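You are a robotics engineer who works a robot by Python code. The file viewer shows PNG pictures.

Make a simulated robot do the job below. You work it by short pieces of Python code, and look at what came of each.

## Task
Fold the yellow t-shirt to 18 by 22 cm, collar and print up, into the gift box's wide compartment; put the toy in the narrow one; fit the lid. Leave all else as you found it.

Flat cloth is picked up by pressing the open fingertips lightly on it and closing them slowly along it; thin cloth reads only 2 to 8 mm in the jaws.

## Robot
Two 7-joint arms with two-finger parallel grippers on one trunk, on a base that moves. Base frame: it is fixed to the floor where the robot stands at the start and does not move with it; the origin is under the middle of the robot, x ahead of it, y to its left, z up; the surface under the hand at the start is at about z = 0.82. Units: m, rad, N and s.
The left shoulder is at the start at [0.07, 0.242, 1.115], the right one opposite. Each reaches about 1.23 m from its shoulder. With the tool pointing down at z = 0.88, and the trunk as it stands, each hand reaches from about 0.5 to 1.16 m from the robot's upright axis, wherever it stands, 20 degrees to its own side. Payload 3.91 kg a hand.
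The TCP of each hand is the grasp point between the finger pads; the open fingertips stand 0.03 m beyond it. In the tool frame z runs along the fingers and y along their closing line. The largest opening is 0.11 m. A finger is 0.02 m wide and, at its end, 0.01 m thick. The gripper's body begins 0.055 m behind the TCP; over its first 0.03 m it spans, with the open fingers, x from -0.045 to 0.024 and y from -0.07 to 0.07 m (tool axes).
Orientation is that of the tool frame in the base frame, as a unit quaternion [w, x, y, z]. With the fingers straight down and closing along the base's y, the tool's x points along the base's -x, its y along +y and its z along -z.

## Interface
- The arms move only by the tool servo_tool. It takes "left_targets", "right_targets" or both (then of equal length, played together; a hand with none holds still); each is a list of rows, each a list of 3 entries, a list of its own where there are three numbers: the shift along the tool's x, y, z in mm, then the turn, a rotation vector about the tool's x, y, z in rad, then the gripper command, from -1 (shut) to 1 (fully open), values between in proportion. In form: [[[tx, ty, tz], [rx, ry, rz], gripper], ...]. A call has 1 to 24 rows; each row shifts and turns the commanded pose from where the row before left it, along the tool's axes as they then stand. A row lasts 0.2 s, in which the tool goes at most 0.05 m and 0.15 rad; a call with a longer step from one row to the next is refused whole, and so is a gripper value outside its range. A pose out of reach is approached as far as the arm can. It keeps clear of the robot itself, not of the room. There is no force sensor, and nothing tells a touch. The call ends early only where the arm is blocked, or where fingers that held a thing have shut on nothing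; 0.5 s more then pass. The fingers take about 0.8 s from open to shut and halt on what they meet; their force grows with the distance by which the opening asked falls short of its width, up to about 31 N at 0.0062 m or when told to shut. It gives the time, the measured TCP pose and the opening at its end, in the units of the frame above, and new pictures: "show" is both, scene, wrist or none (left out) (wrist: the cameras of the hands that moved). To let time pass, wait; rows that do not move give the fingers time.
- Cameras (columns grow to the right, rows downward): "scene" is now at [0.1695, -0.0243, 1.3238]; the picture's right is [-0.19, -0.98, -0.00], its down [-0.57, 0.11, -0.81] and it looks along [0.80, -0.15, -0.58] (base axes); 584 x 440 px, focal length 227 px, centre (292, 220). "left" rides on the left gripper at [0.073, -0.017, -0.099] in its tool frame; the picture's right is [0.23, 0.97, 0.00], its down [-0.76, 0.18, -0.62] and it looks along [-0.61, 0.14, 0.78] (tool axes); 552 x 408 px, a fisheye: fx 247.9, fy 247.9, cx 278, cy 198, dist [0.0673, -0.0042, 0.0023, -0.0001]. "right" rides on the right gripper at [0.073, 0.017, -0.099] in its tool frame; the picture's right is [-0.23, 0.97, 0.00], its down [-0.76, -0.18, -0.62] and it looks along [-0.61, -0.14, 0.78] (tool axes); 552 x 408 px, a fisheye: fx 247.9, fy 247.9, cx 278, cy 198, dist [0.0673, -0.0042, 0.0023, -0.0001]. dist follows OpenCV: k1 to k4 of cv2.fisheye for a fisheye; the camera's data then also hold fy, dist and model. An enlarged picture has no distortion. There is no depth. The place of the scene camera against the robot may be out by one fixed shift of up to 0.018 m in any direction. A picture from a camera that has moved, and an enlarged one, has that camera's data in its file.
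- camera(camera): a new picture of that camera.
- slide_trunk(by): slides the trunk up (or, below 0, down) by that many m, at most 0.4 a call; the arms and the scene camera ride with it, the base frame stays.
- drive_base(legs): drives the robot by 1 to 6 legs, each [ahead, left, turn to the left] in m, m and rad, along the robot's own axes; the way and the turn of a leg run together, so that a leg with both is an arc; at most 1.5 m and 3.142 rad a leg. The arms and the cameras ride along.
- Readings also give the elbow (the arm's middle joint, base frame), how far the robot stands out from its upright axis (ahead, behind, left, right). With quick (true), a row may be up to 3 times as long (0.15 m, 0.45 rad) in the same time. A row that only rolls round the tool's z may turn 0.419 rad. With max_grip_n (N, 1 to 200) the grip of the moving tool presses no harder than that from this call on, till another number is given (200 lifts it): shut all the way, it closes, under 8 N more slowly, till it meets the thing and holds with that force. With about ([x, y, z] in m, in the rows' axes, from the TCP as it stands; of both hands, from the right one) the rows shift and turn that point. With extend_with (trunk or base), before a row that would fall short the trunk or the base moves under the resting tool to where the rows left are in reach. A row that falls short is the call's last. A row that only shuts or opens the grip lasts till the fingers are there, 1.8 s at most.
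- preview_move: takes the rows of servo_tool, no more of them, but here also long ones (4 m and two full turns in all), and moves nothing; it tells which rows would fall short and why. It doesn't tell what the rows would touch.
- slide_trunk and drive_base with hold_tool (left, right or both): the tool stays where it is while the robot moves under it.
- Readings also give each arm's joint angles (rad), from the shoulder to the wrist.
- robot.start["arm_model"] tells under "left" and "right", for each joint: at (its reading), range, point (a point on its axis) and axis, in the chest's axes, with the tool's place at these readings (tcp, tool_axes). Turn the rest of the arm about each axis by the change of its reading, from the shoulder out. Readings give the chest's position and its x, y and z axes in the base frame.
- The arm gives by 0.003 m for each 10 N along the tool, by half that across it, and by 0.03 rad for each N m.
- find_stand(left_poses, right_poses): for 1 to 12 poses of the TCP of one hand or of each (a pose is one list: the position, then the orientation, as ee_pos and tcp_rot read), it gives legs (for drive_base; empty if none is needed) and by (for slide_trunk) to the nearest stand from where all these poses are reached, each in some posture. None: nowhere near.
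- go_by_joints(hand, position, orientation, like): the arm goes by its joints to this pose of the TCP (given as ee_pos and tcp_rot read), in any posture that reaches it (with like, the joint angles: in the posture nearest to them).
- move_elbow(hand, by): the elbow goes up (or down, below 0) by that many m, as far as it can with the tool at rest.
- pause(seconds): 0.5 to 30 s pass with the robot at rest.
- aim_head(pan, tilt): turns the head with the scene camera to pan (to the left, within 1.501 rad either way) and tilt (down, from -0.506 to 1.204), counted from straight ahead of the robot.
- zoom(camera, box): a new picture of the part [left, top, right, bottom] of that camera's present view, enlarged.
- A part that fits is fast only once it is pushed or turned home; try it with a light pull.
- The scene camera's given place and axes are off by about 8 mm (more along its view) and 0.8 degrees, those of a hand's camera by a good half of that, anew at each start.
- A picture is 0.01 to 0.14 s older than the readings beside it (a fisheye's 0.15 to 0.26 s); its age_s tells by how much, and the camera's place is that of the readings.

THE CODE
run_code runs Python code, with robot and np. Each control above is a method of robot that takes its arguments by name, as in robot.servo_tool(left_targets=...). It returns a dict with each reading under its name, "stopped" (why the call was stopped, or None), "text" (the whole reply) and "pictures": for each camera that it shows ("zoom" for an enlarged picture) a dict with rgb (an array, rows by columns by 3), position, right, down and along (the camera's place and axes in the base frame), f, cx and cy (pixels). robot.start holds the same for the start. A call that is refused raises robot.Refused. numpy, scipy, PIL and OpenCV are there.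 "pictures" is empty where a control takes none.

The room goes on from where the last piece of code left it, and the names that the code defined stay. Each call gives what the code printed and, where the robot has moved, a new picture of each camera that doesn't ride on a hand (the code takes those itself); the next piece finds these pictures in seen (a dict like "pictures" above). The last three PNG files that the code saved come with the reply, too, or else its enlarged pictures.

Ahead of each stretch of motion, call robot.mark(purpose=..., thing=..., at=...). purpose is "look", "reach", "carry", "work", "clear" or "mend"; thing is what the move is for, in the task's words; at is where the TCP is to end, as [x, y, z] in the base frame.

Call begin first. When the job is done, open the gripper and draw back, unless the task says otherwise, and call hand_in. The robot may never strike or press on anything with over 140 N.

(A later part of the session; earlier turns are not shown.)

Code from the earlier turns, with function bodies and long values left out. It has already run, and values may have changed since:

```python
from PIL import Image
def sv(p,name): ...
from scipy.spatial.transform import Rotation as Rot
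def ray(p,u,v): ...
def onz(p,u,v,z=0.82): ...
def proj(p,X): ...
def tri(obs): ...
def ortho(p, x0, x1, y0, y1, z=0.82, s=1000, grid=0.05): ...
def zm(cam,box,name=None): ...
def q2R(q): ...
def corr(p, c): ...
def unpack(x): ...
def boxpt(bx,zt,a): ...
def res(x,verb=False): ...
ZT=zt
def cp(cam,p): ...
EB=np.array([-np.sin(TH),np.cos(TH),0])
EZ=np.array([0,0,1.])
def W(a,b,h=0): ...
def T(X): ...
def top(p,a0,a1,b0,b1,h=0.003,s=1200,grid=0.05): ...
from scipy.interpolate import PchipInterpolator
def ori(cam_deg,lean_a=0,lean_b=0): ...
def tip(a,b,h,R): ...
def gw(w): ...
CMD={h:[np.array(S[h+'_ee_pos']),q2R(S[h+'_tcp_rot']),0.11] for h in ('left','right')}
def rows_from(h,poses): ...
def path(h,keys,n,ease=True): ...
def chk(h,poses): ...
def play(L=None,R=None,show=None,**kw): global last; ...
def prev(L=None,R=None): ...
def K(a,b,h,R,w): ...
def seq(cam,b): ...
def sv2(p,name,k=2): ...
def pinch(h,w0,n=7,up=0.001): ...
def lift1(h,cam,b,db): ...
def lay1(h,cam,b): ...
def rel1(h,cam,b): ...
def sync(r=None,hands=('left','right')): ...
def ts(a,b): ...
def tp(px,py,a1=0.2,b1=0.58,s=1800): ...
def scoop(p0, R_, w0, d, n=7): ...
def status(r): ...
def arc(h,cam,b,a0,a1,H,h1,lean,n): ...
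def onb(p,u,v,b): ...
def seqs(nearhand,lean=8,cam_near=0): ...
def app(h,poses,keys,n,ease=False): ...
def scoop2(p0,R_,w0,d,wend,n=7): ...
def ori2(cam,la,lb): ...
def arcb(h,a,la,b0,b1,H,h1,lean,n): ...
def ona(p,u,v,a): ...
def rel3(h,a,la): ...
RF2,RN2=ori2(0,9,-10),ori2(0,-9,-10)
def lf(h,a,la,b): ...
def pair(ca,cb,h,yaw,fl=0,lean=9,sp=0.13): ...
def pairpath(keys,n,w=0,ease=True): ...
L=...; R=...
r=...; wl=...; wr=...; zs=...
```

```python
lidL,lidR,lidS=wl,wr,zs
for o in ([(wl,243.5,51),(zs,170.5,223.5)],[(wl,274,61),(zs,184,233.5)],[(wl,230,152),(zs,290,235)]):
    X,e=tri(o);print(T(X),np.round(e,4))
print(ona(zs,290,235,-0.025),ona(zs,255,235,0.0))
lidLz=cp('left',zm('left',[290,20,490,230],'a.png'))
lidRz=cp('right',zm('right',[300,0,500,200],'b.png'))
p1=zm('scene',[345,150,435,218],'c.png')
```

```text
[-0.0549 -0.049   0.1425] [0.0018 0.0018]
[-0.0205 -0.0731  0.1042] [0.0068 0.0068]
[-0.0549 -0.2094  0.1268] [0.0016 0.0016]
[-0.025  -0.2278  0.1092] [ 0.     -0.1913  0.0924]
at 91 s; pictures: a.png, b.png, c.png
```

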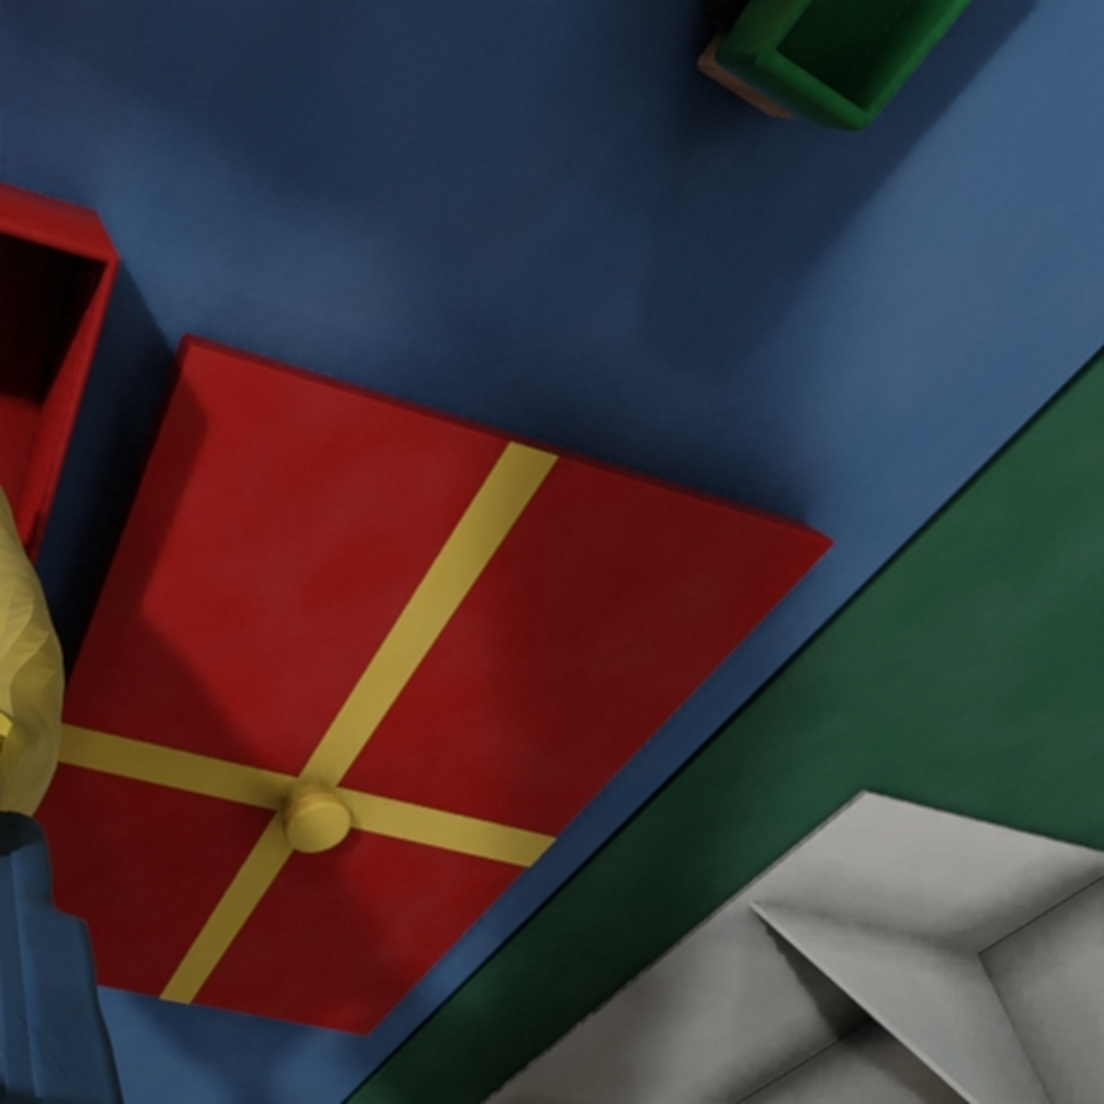

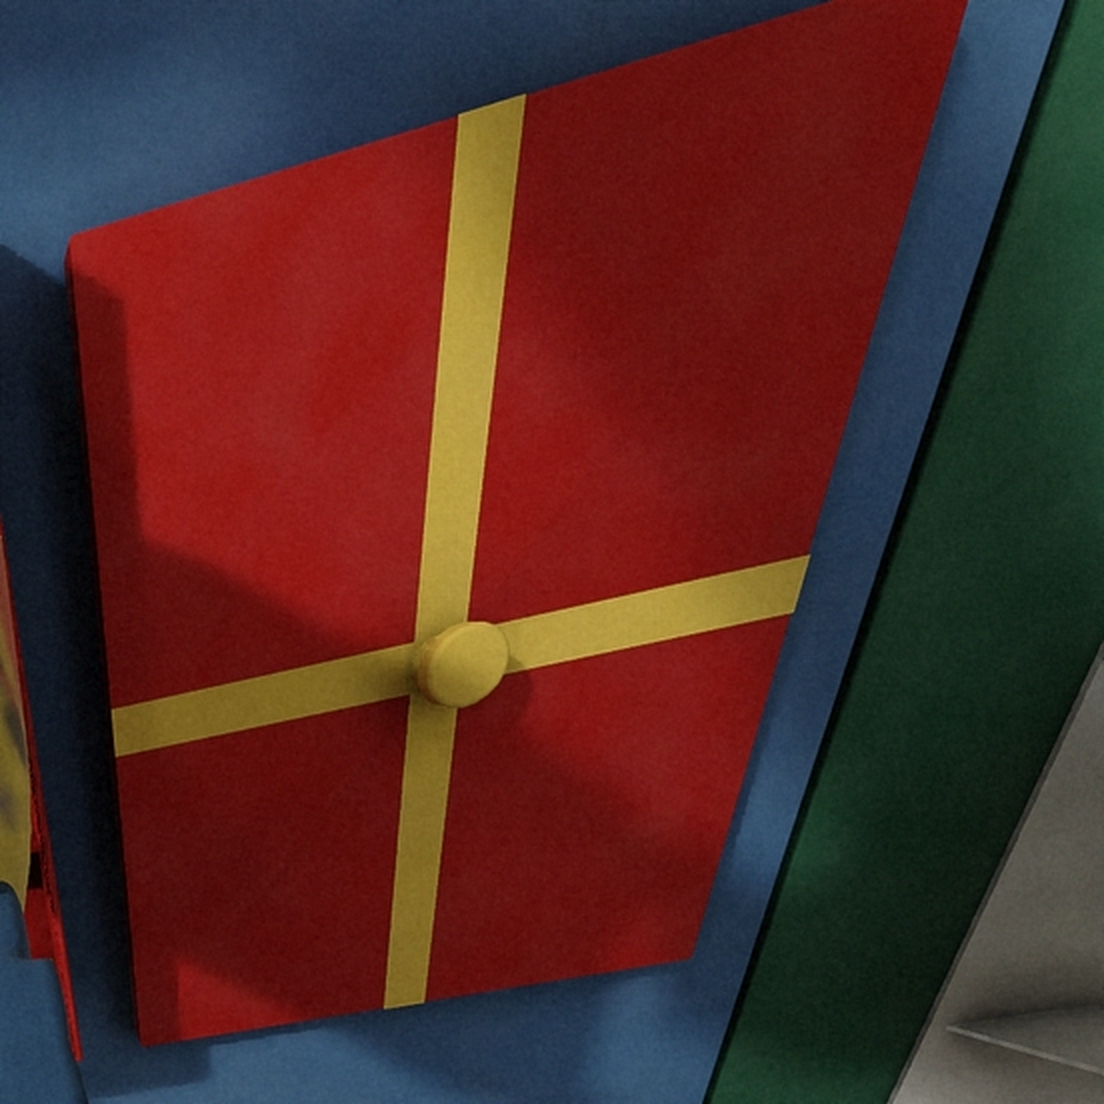

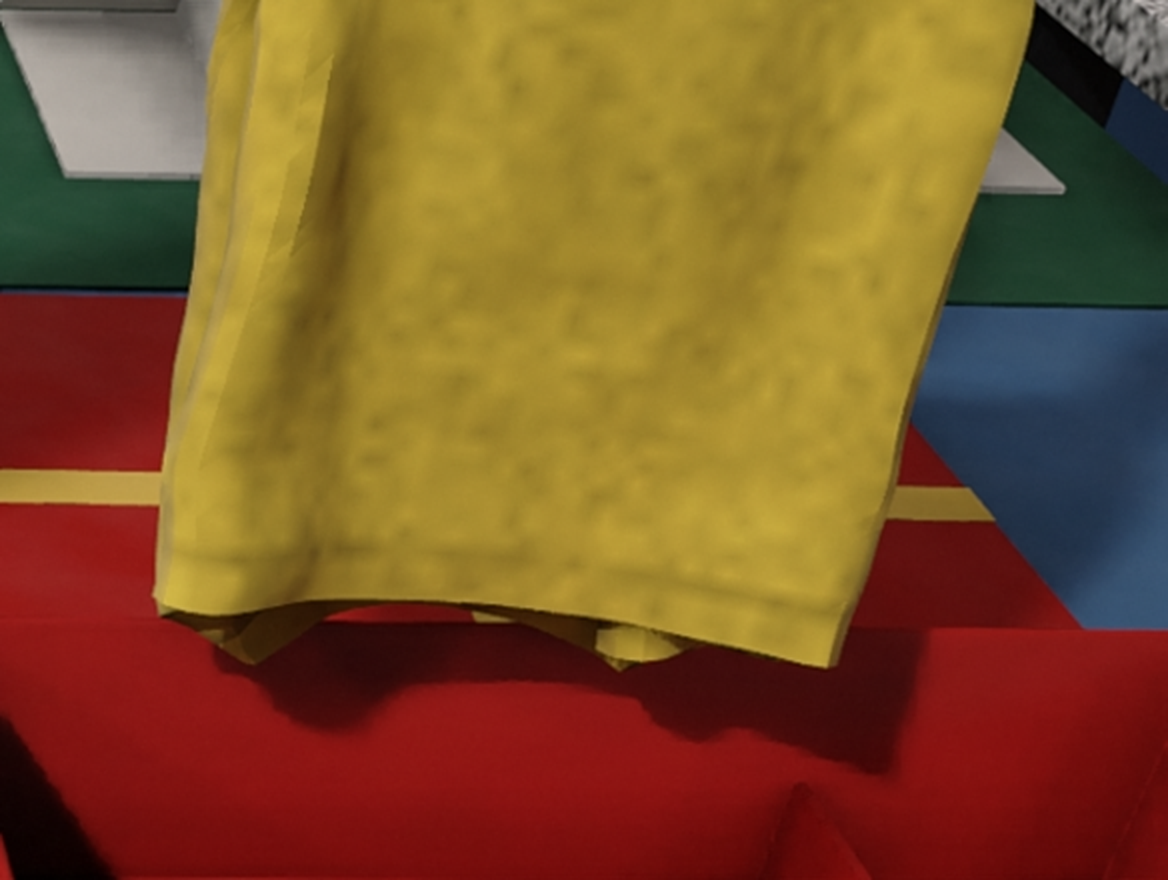

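```python
B0=-0.135
L,R=pairpath([(0,-0.006,B0,0.305,90.5,0),(0.2,0.05,B0,0.299,90.5,6),(0.36,0.078,B0,0.272,90.5,11),(0.5,0.064,B0,0.238,90.5,16),(0.7,0.015,B0,0.20,90.5,21),(1,-0.05,B0,0.14,90.5,26)],20)
print(chk('left',L),chk('right',R))
r=prev(L,R)
if r.get('every row is in reach') is not None:
    r=play(L,R,show='wrist')
    wl,wr=cp('left',r['pictures']['left']),cp('right',r['pictures']['right'])
    sv2(wl,'a.png');sv2(wr,'b.png')
    zs=cp('scene',zm('scene',[310,140,510,290],'c.png'))
```

```text
(np.float64(22.87304600463365), np.float64(0.04315606889898915)) (np.float64(22.873046004633657), np.float64(0.04315606889898914))
every row is in reach
left tip [-0.0518 -0.0694  0.1418] err mm [-1.2  0.5  1.9] rot err 0.005 w 0.007 q [2.224, -0.178, -2.157, 1.607, -1.339, 0.702, 3.028]
right tip [-0.0518 -0.2004  0.1418] err mm [-2.2 -0.5  1.9] rot err 0.006 w 0.0073 q [1.738, 1.452, -1.646, 2.126, -1.765, 1.227, -0.686]
t 96.2 stopped None chest [0.0091, -0.0067, 1.1139]
at 96 s; pictures: scene, a.png, b.png, c.png
```

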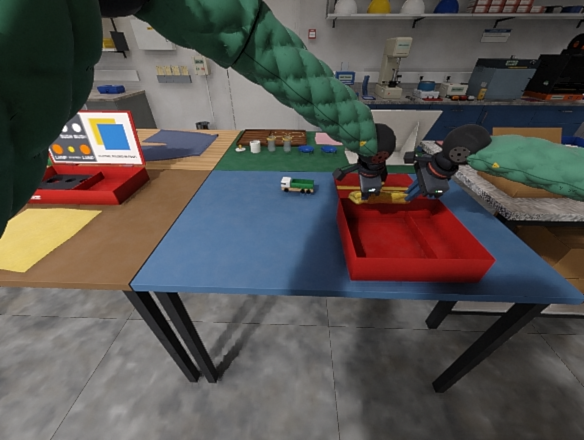

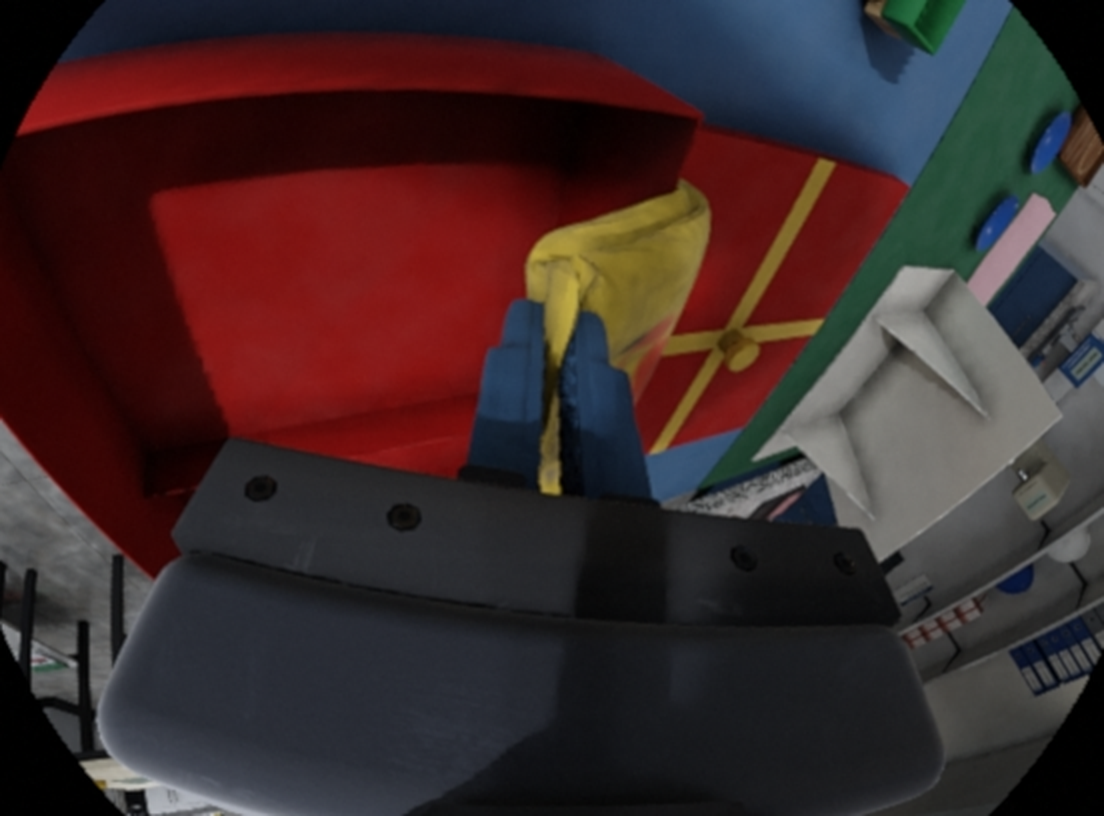

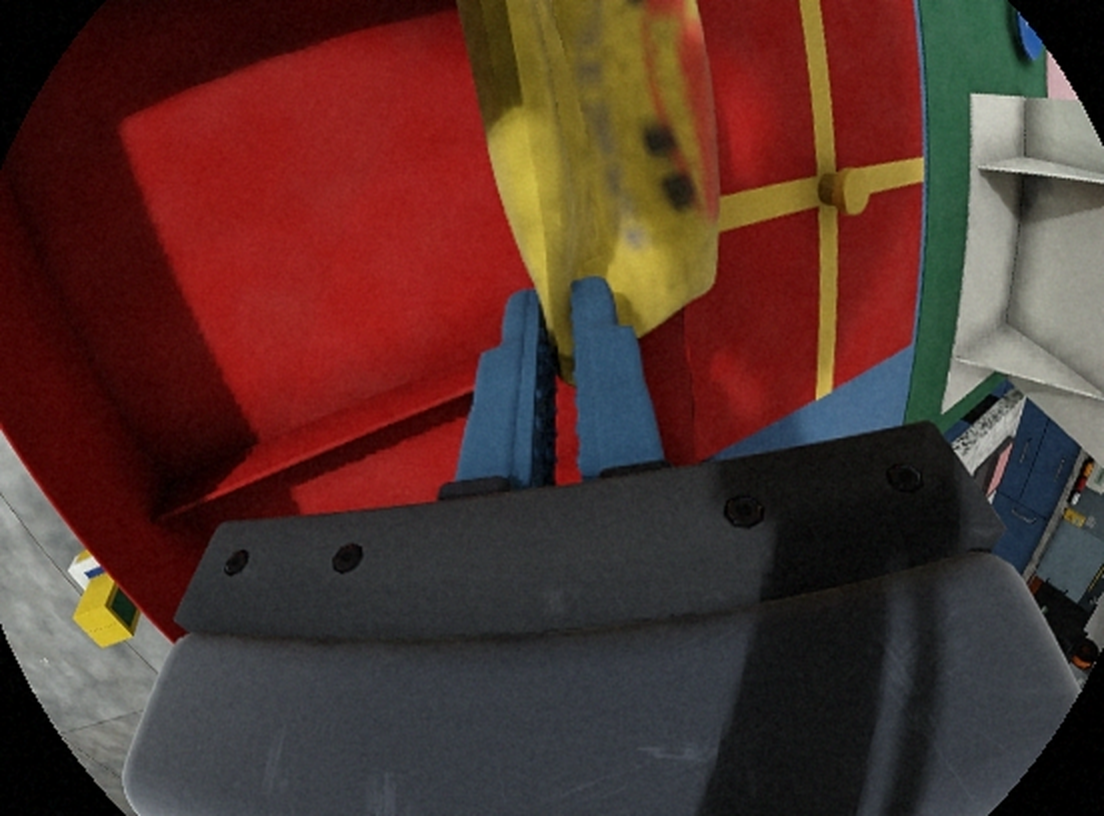

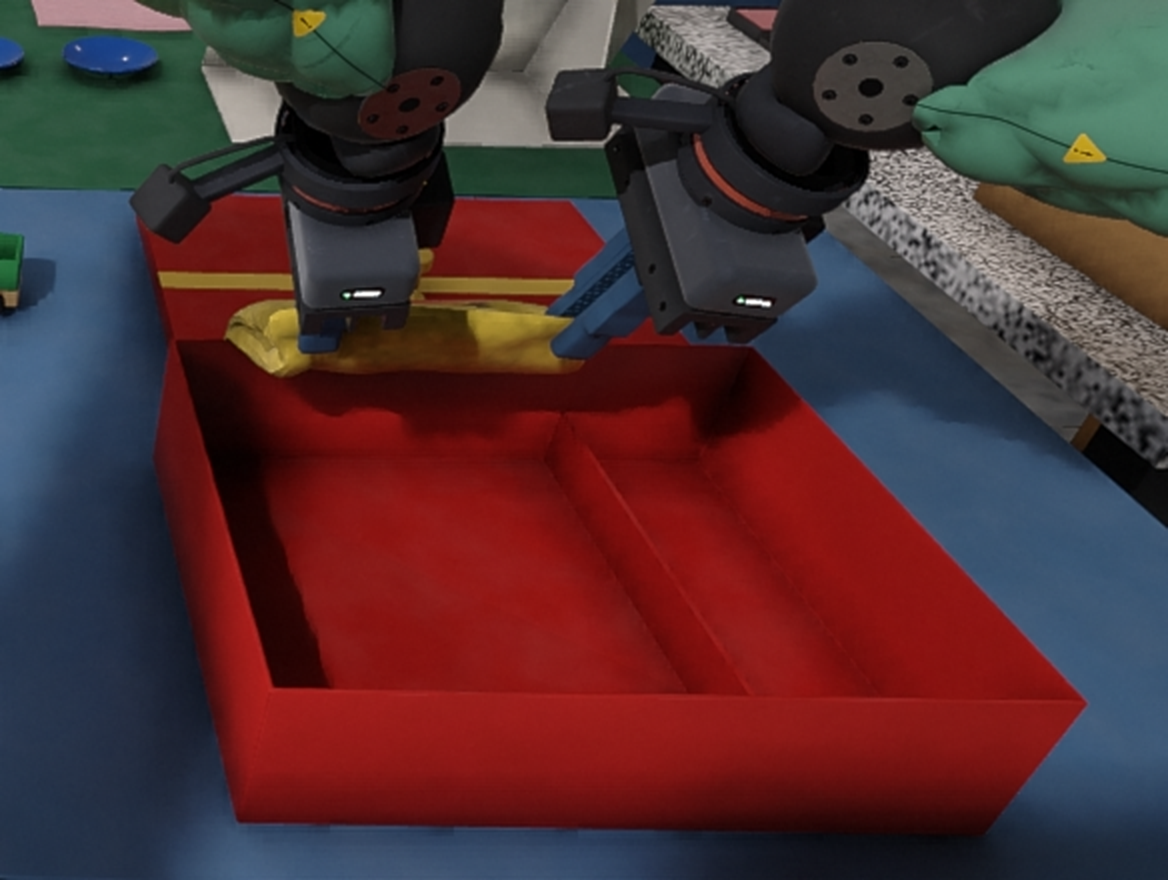

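```python
keys=[(0,-0.05,B0,0.14,90.5,26),(0.35,-0.10,B0,0.078,90.5,26),(0.65,-0.15,B0,0.046,90.5,23),(1,-0.203,B0,0.038,90.5,20)]
L,R=pairpath(keys,18)
print(chk('left',L),chk('right',R))
r=prev(L,R)
print(last['text'])
```

```text
(np.float64(15.653804243973925), np.float64(0.017441314511360575)) (np.float64(15.653804243973916), np.float64(0.017441314511360575))
left hand would fall short: row 4, 5, 6, 7, 8, 9, 10, 11, 12, 13, 14, 15, 16, 17, 18 (row 4: the arm would meet the robot's body; short by 0.006 m and 0.0 rad; another posture of the arm reaches the last pose; with extend_with the robot looks for a place from which the rows are in reach)
t: 96.2
left_ee_pos: [0.7079, -0.3499, 0.9873]
left_tcp_rot: [0.22, 0.767, 0.597, 0.081]
left_grip_width: 0.007
left_joint angles: [2.224, -0.178, -2.157, 1.607, -1.339, 0.702, 3.028]
left_elbow: [0.501, 0.116, 1.418]
right_ee_pos: [0.6771, -0.4869, 0.9873]
right_tcp_rot: [0.124, 0.744, 0.625, 0.201]
right_grip_width: 0.0073
right_joint angles: [1.738, 1.452, -1.646, 2.126, -1.765, 1.227, -0.686]
right_elbow: [0.17, -0.775, 1.129]
left joints allow a turn about the tool's z of: [5.934, 0.0]
right joints allow a turn about the tool's z of: [3.665, -2.269]
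trunk travel left (down, up): [-0.56, 0.38]
robot x, y, heading: [0.0027, 0.0004, -0.001]
stands out: [0.74, 0.27, 0.32, 0.87]
chest position: [0.0091, -0.0067, 1.1139]
chest axes: [[1.0, 0.0001, -0.0082], [0.0, 1.0, 0.006], [0.0082, -0.006, 0.9999]]
head pan, tilt: [-0.192, 0.616]
at 96 s; pictures: scene
```

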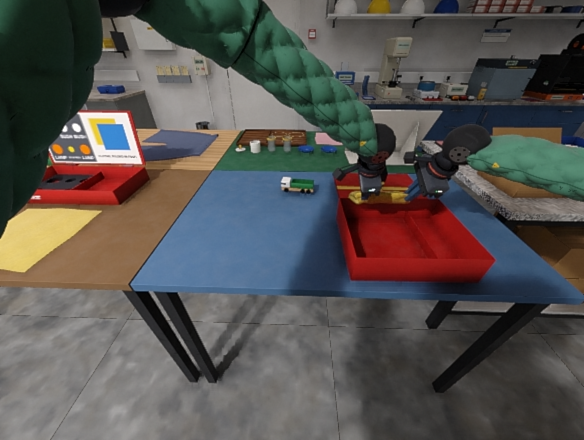

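```python
def variant(yawL,flL,laL=9,n=18,keys=keys):
    L,R=pairpath(keys,n);L2=[]
    for i,(p,Q,w) in enumerate(L):
        u=min(1,(i+1)/(0.55*n));t=T(p+Q[:,2]*0.03)
        Z=Rot.from_rotvec(np.radians(90.5)*EZ).as_matrix()
        Q2=Z@ori2(yawL*u,9+(laL-9)*u,26+(flL-26)*u)
        L2.append(K(*t,Q2,w))
    return L2,R
for yw,fl,la in [(-10,20,9),(-10,10,9),(0,5,9),(-20,20,9),(-20,10,9),(-15,15,14),(-30,15,9),(-20,0,9)]:
    L,R=variant(yw,fl,la);print(yw,fl,la,end=': ');prev(L,R)
```

```text
-10 20 9: left hand would fall short: row 12, 13, 14, 15, 16, 17, 18 (row 12: the arm would meet the robot's body; short by 0.011 m and 0.0 rad; another posture of the arm reaches the last pose; with extend_with the robot looks for a place from which the rows are in reach)
-10 10 9: every row is in reach
0 5 9: every row is in reach
-20 20 9: every row is in reach
-20 10 9: every row is in reach
-15 15 14: every row is in reach
-30 15 9: every row is in reach
-20 0 9: every row is in reach
at 96 s; pictures: scene
```

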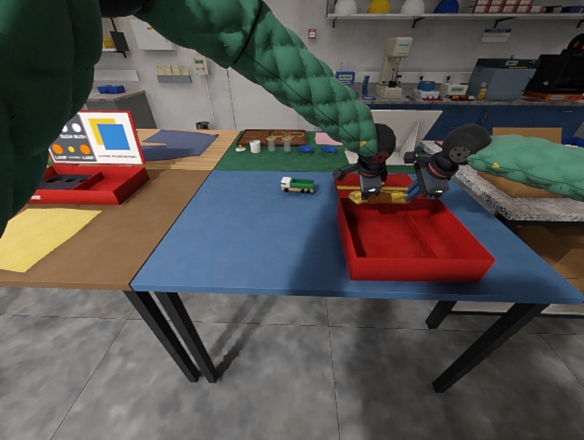

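```python
keys=[(0,-0.05,B0,0.14,90.5,26),(0.35,-0.10,B0,0.08,90.5,26),(0.65,-0.15,B0,0.05,90.5,23),(1,-0.203,B0,0.04,90.5,20)]
L,R=variant(-18,17,9,20,keys)
r=prev(L,R)
if r.get('every row is in reach') is not None:
    r=play(L,R,show='wrist')
    wl,wr=cp('left',r['pictures']['left']),cp('right',r['pictures']['right'])
    sv2(wl,'a.png');sv2(wr,'b.png')
    zs=cp('scene',zm('scene',[310,150,510,300],'c.png'))
```

```text
every row is in reach
left tip [-0.2044 -0.0698  0.0415] err mm [-0.9  0.3  1.4] rot err 0.003 w 0.007 q [2.218, -0.213, -2.173, 1.876, -1.457, 0.621, 3.019]
right tip [-0.2048 -0.1999  0.0418] err mm [-2.4 -0.1  1.7] rot err 0.005 w 0.0073 q [1.573, 1.634, -1.681, 2.405, -1.873, 1.171, -0.562]
t 101.2 stopped None chest [0.0073, -0.0067, 1.1136]
at 101 s; pictures: scene, a.png, b.png, c.png
```

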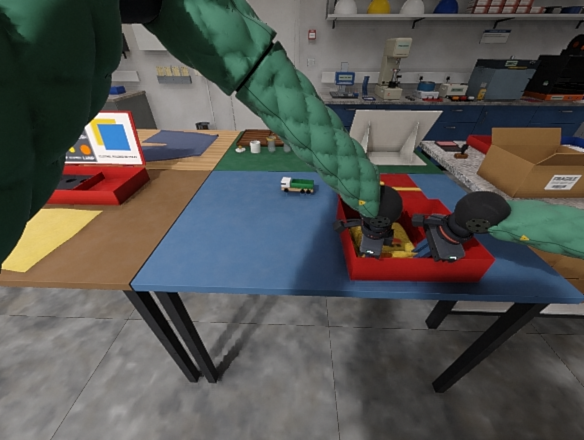

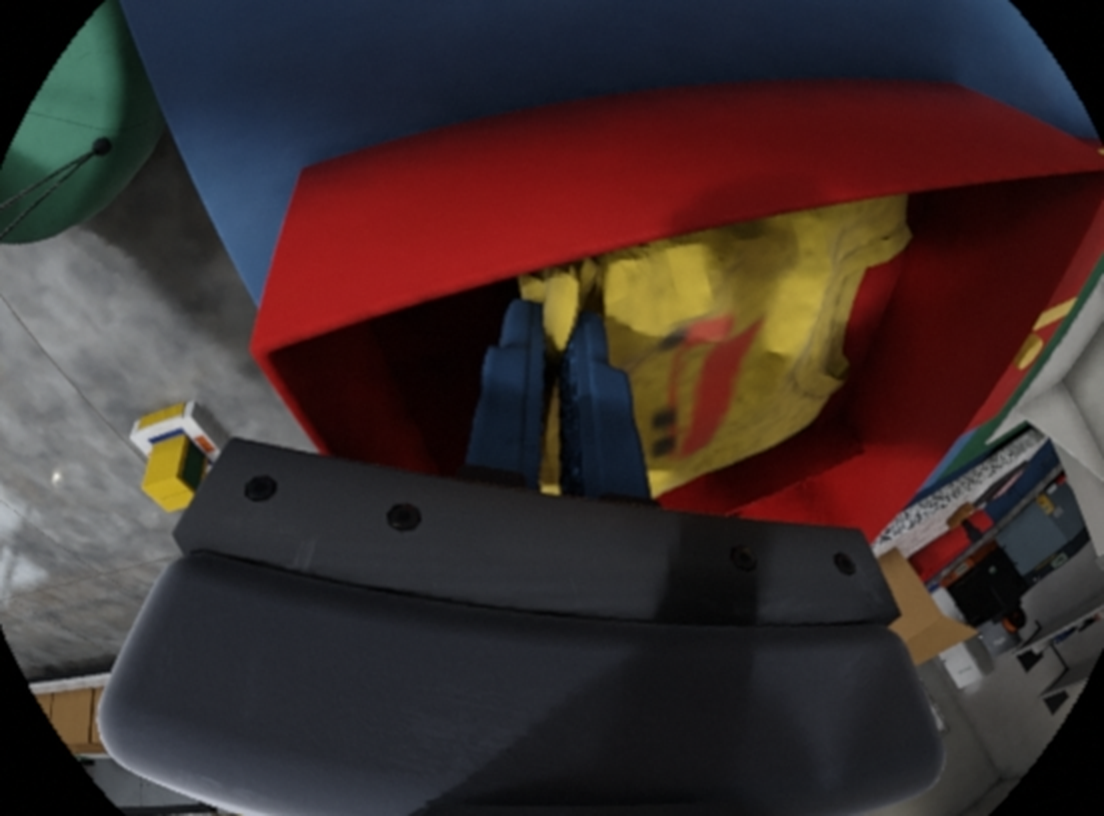

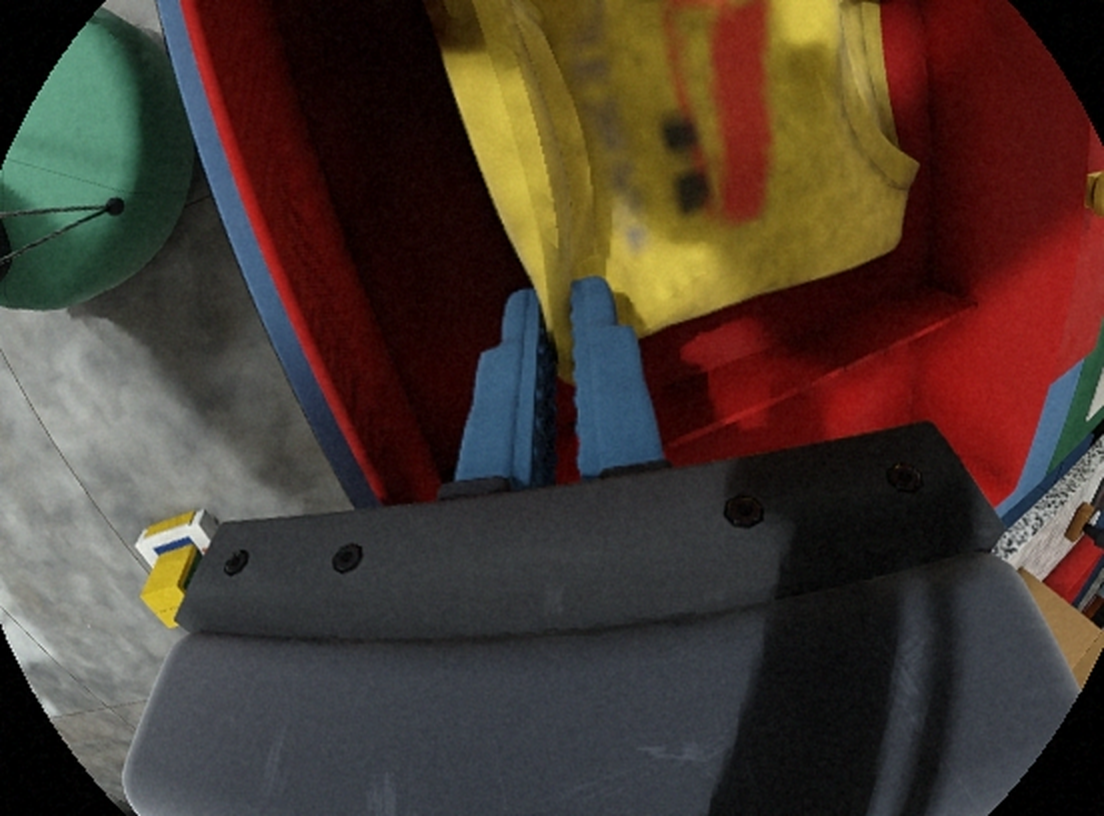

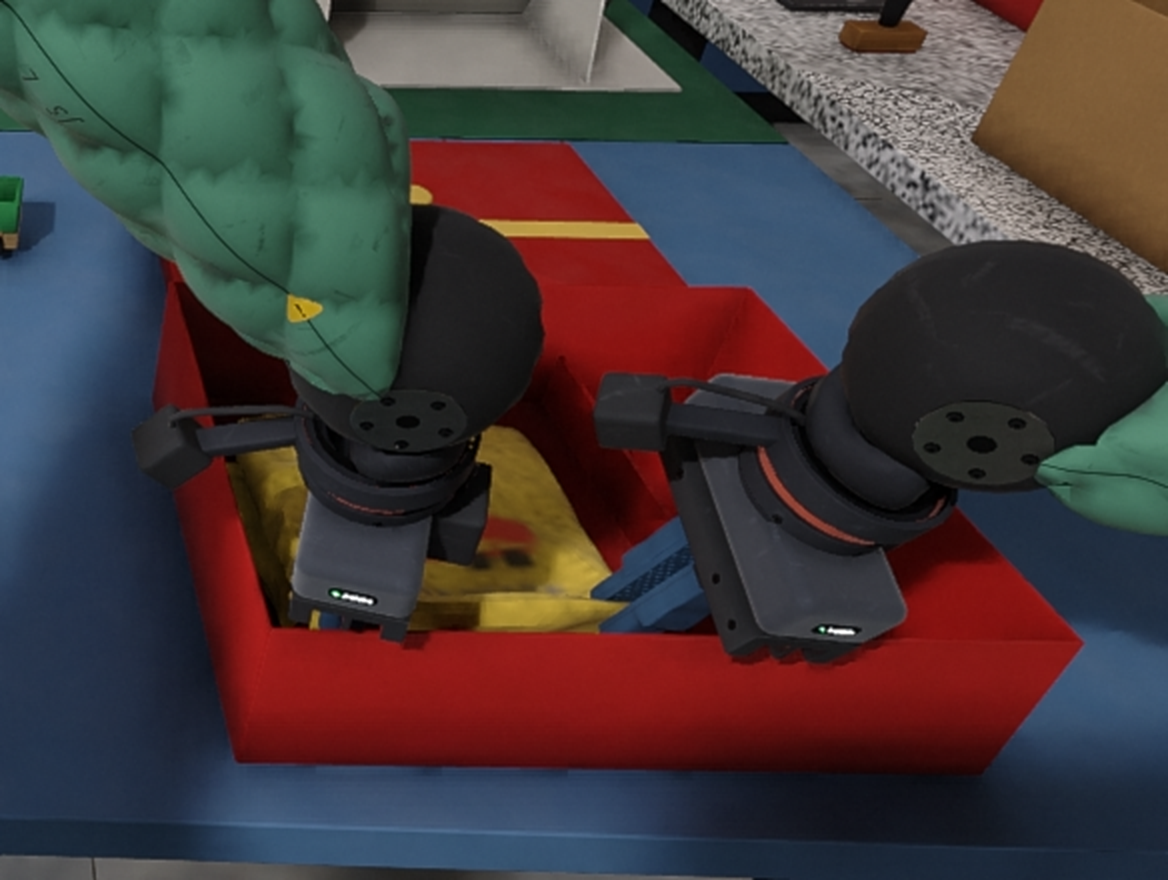

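```python
X,e=tri([(wl,424,186),(wr,459,82.5)]);print('right collar tip',T(X),e)
X,e=tri([(wl,333,221),(wr,345,95)]);print('wheel',T(X),e)
for h in (0.01,0.02,0.03): print(h,T(onz(wl,455,118,ZT+h)))
p1=zm('left',[280,70,480,270],'a.png');p2=zm('right',[280,0,480,200],'b.png')
```

```text
right collar tip [-0.0101 -0.1822  0.0174] [np.float64(0.002071174056985516), np.float64(0.0020711740569858265)]
wheel [-0.1466 -0.1751  0.0241] [np.float64(3.114739808635168e-05), np.float64(3.114739808623353e-05)]
0.01 [ 0.0045 -0.0905  0.01  ]
0.02 [-0.0116 -0.0824  0.02  ]
0.03 [-0.0278 -0.0742  0.03  ]
at 101 s; pictures: a.png, b.png
```

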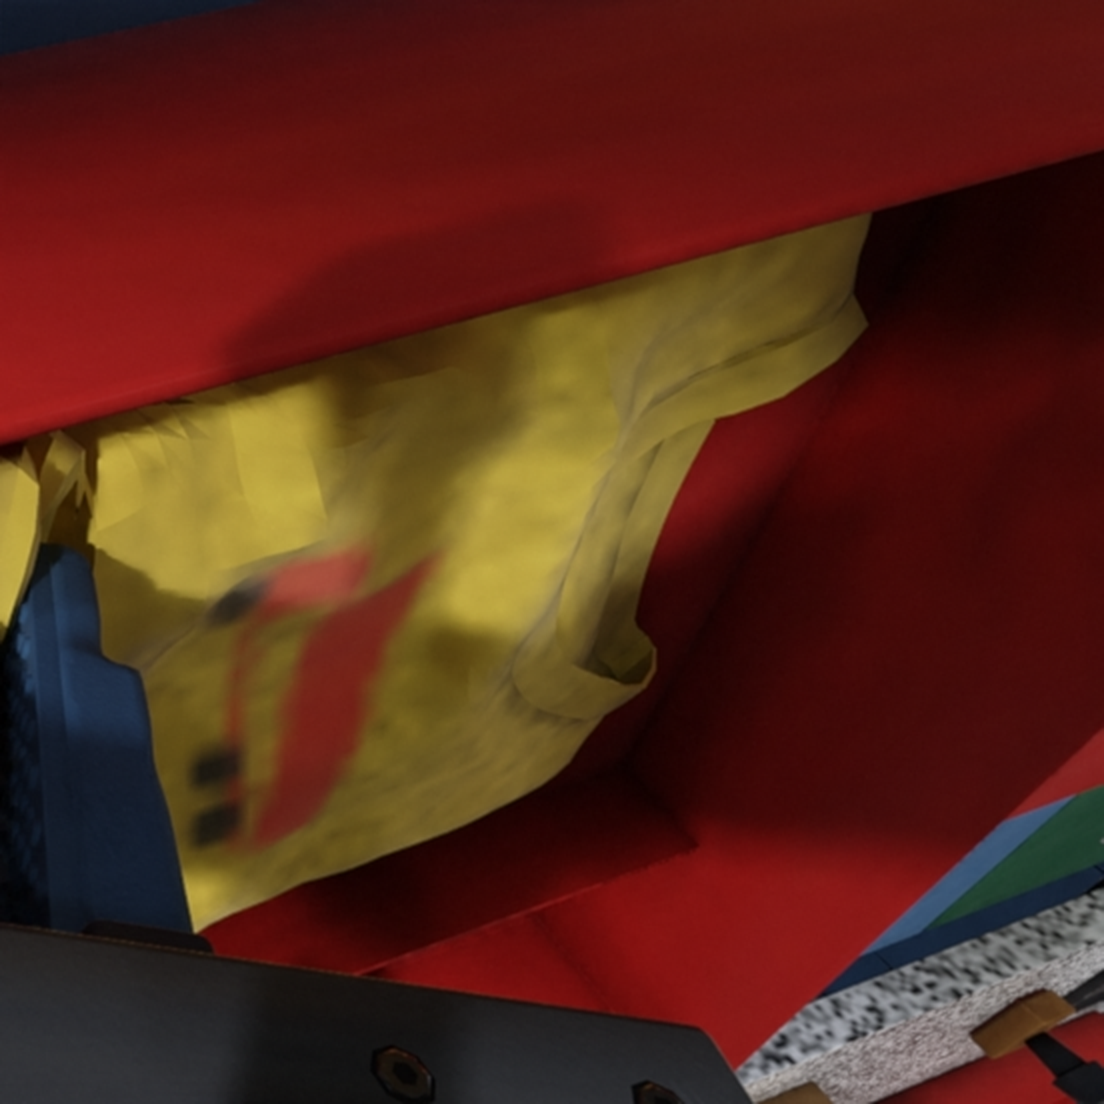

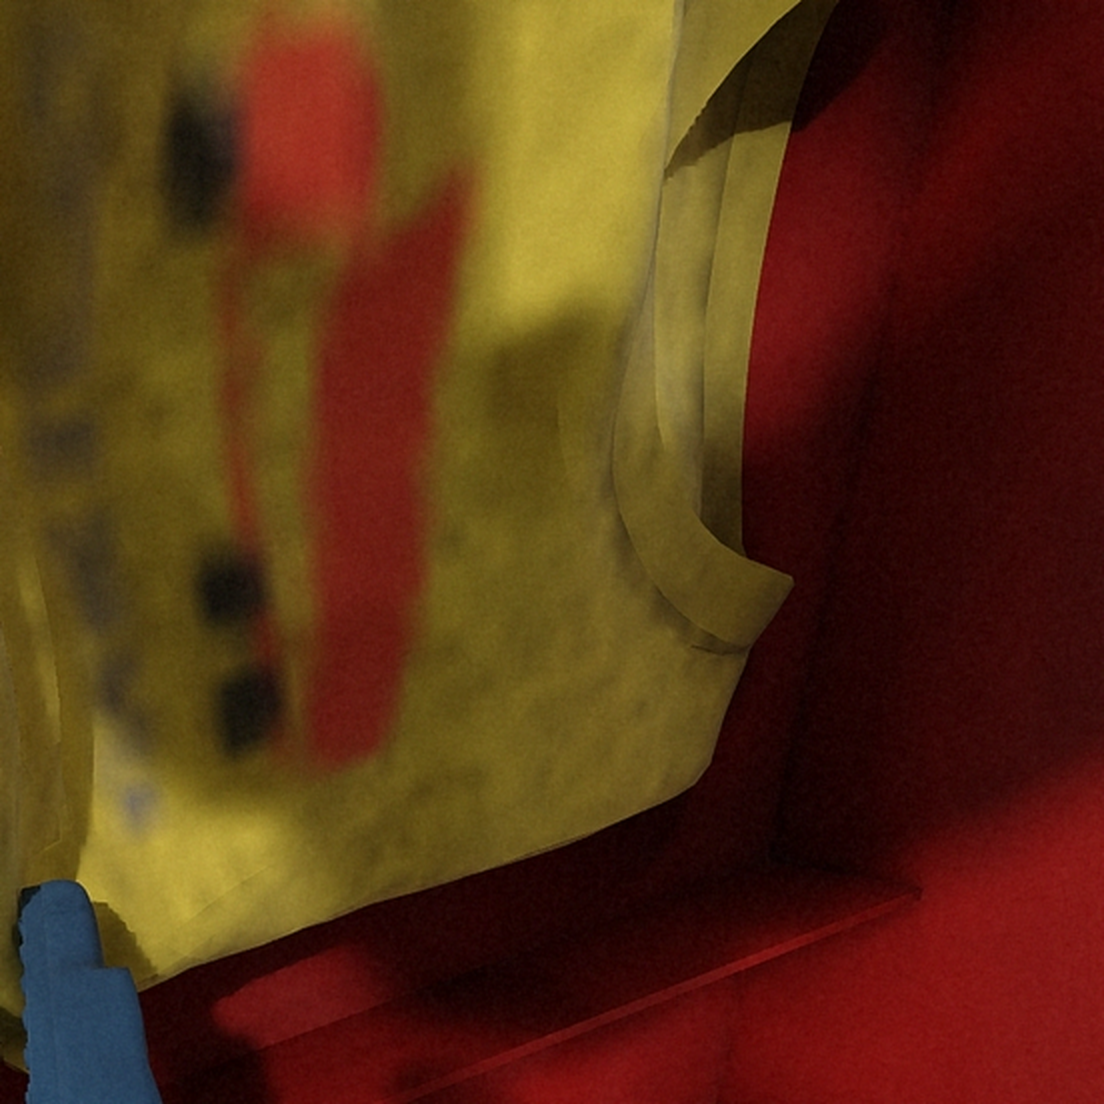

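```python
robot.mark(purpose='clear',thing='yellow t-shirt',at=list(map(float,W(-0.2,-0.2,0.2))))
RL,RR_=CMD['left'][1],CMD['right'][1]
tl,tr=T(CMD['left'][0]+RL[:,2]*0.03),T(CMD['right'][0]+RR_[:,2]*0.03)
Z90=Rot.from_rotvec(np.radians(90.5)*EZ).as_matrix()
L=path('left',[(0.22,tl+[-0.001,0,0.002],RL,0.026),(0.5,tl+[-0.012,0.004,0.036],RL,0.026),(1,(-0.19,-0.045,0.17),Z90@ori2(-18,6,6),0.03)],16,ease=False)
R=path('right',[(0.22,tr+[-0.001,0,0.002],RR_,0.026),(0.5,tr+[-0.012,-0.004,0.036],RR_,0.026),(1,(-0.17,-0.215,0.17),Z90@ori2(0,-6,6),0.04)],16,ease=False)
print(chk('left',L),chk('right',R))
r=prev(L,R)
if r.get('every row is in reach') is not None:
    r=play(L,R,show='wrist')
    wl,wr=cp('left',r['pictures']['left']),cp('right',r['pictures']['right'])
    sv2(wl,'a.png');sv2(wr,'b.png')
    zs=cp('scene',zm('scene',[310,150,510,300],'c.png'))
```

```text
(np.float64(16.20518932287954), np.float64(0.024872122370371584)) (np.float64(18.028443283427837), np.float64(0.03123322461026784))
every row is in reach
left tip [-0.1907 -0.0437  0.1716] err mm [-0.6  1.3  1.6] rot err 0.004 w 0.0292 q [2.194, -0.042, -1.977, 1.77, -1.066, 0.972, 2.616]
right tip [-0.1721 -0.2148  0.171 ] err mm [-2.1  0.   1. ] rot err 0.007 w 0.0413 q [1.698, 1.51, -1.492, 2.217, -1.466, 1.578, -0.648]
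t 105.4 stopped None chest [0.008, -0.0063, 1.118]
at 105 s; pictures: scene, a.png, b.png, c.png
```

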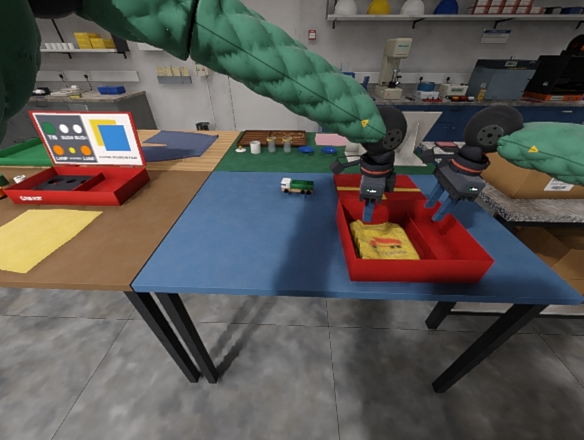

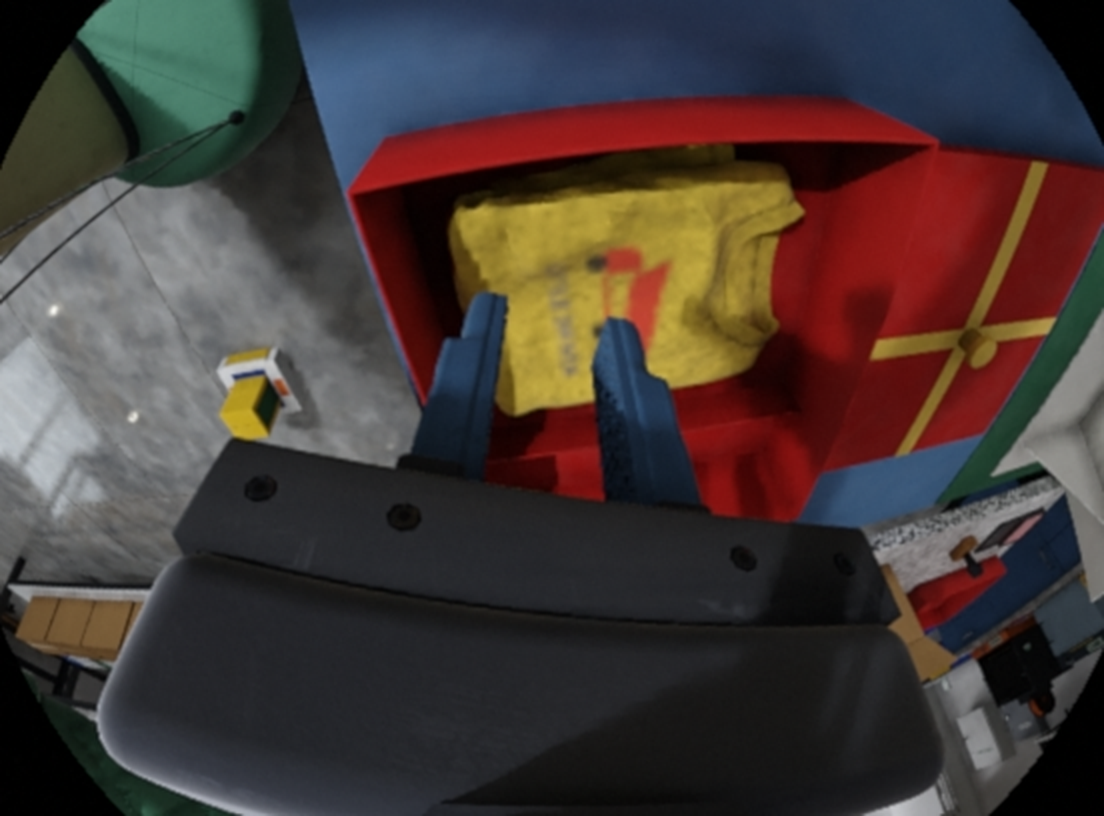

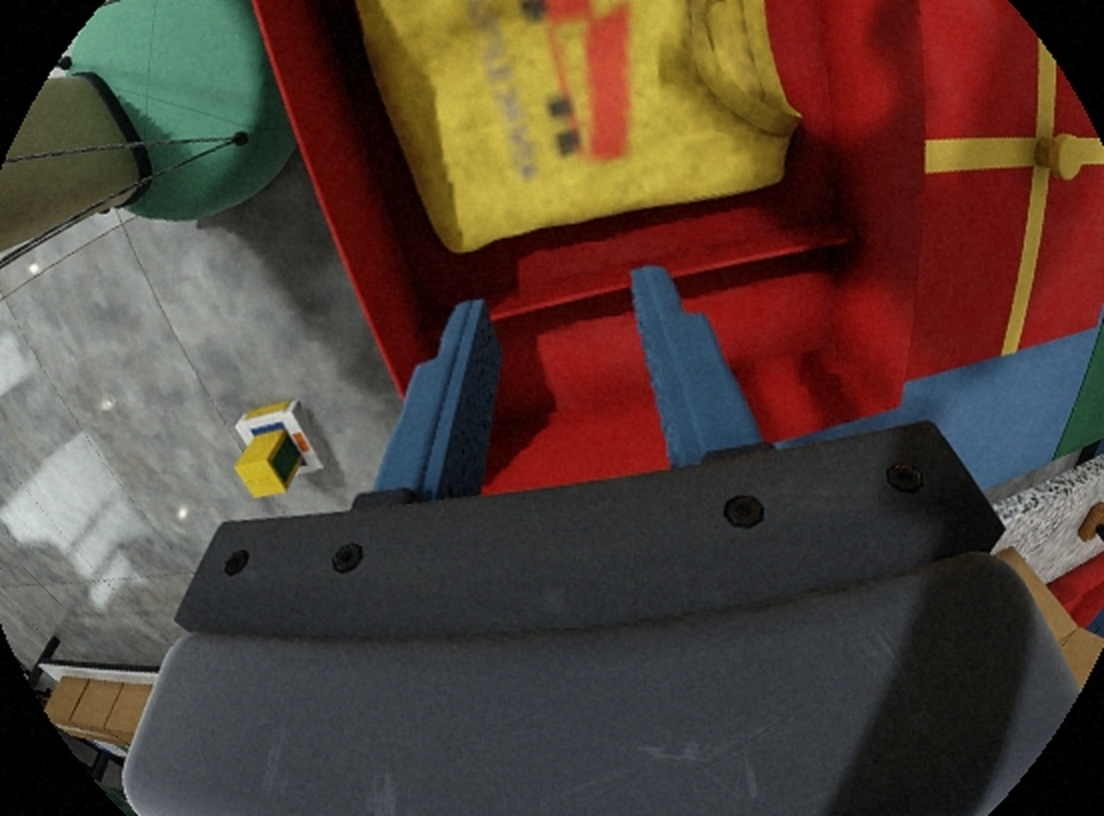

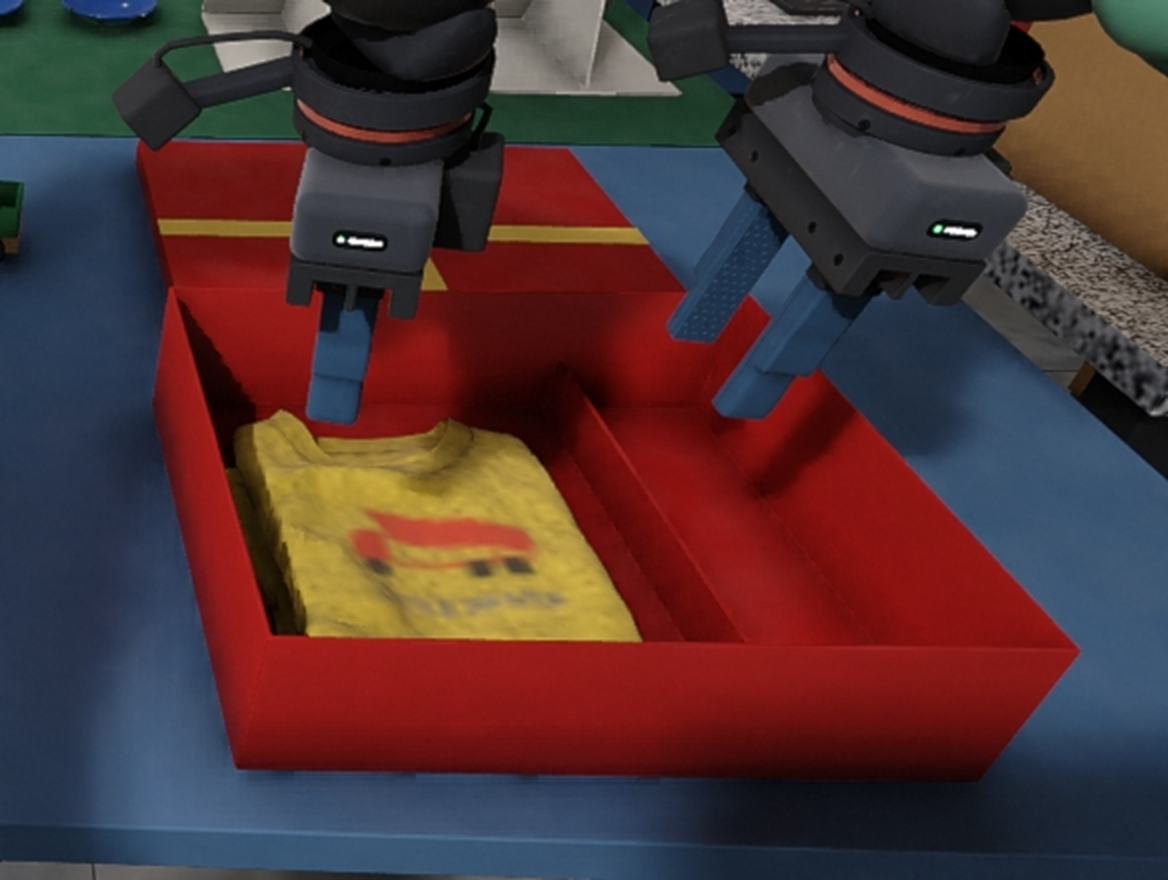

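```python
sl=cp('left',zm('left',[170,40,430,260],'a.png'))
sr=cp('right',zm('right',[150,0,430,170],'b.png'))
im=np.hstack([top(sl,-0.28,0.04,-0.28,0.0,s=2000,h=0.02),top(sr,-0.28,0.04,-0.28,0.0,s=2000,h=0.02)])
Image.fromarray(im).save('c.png')
shirtL,shirtR,shirtS=wl,wr,zs
```

```text
at 105 s; pictures: a.png, b.png, c.png
```

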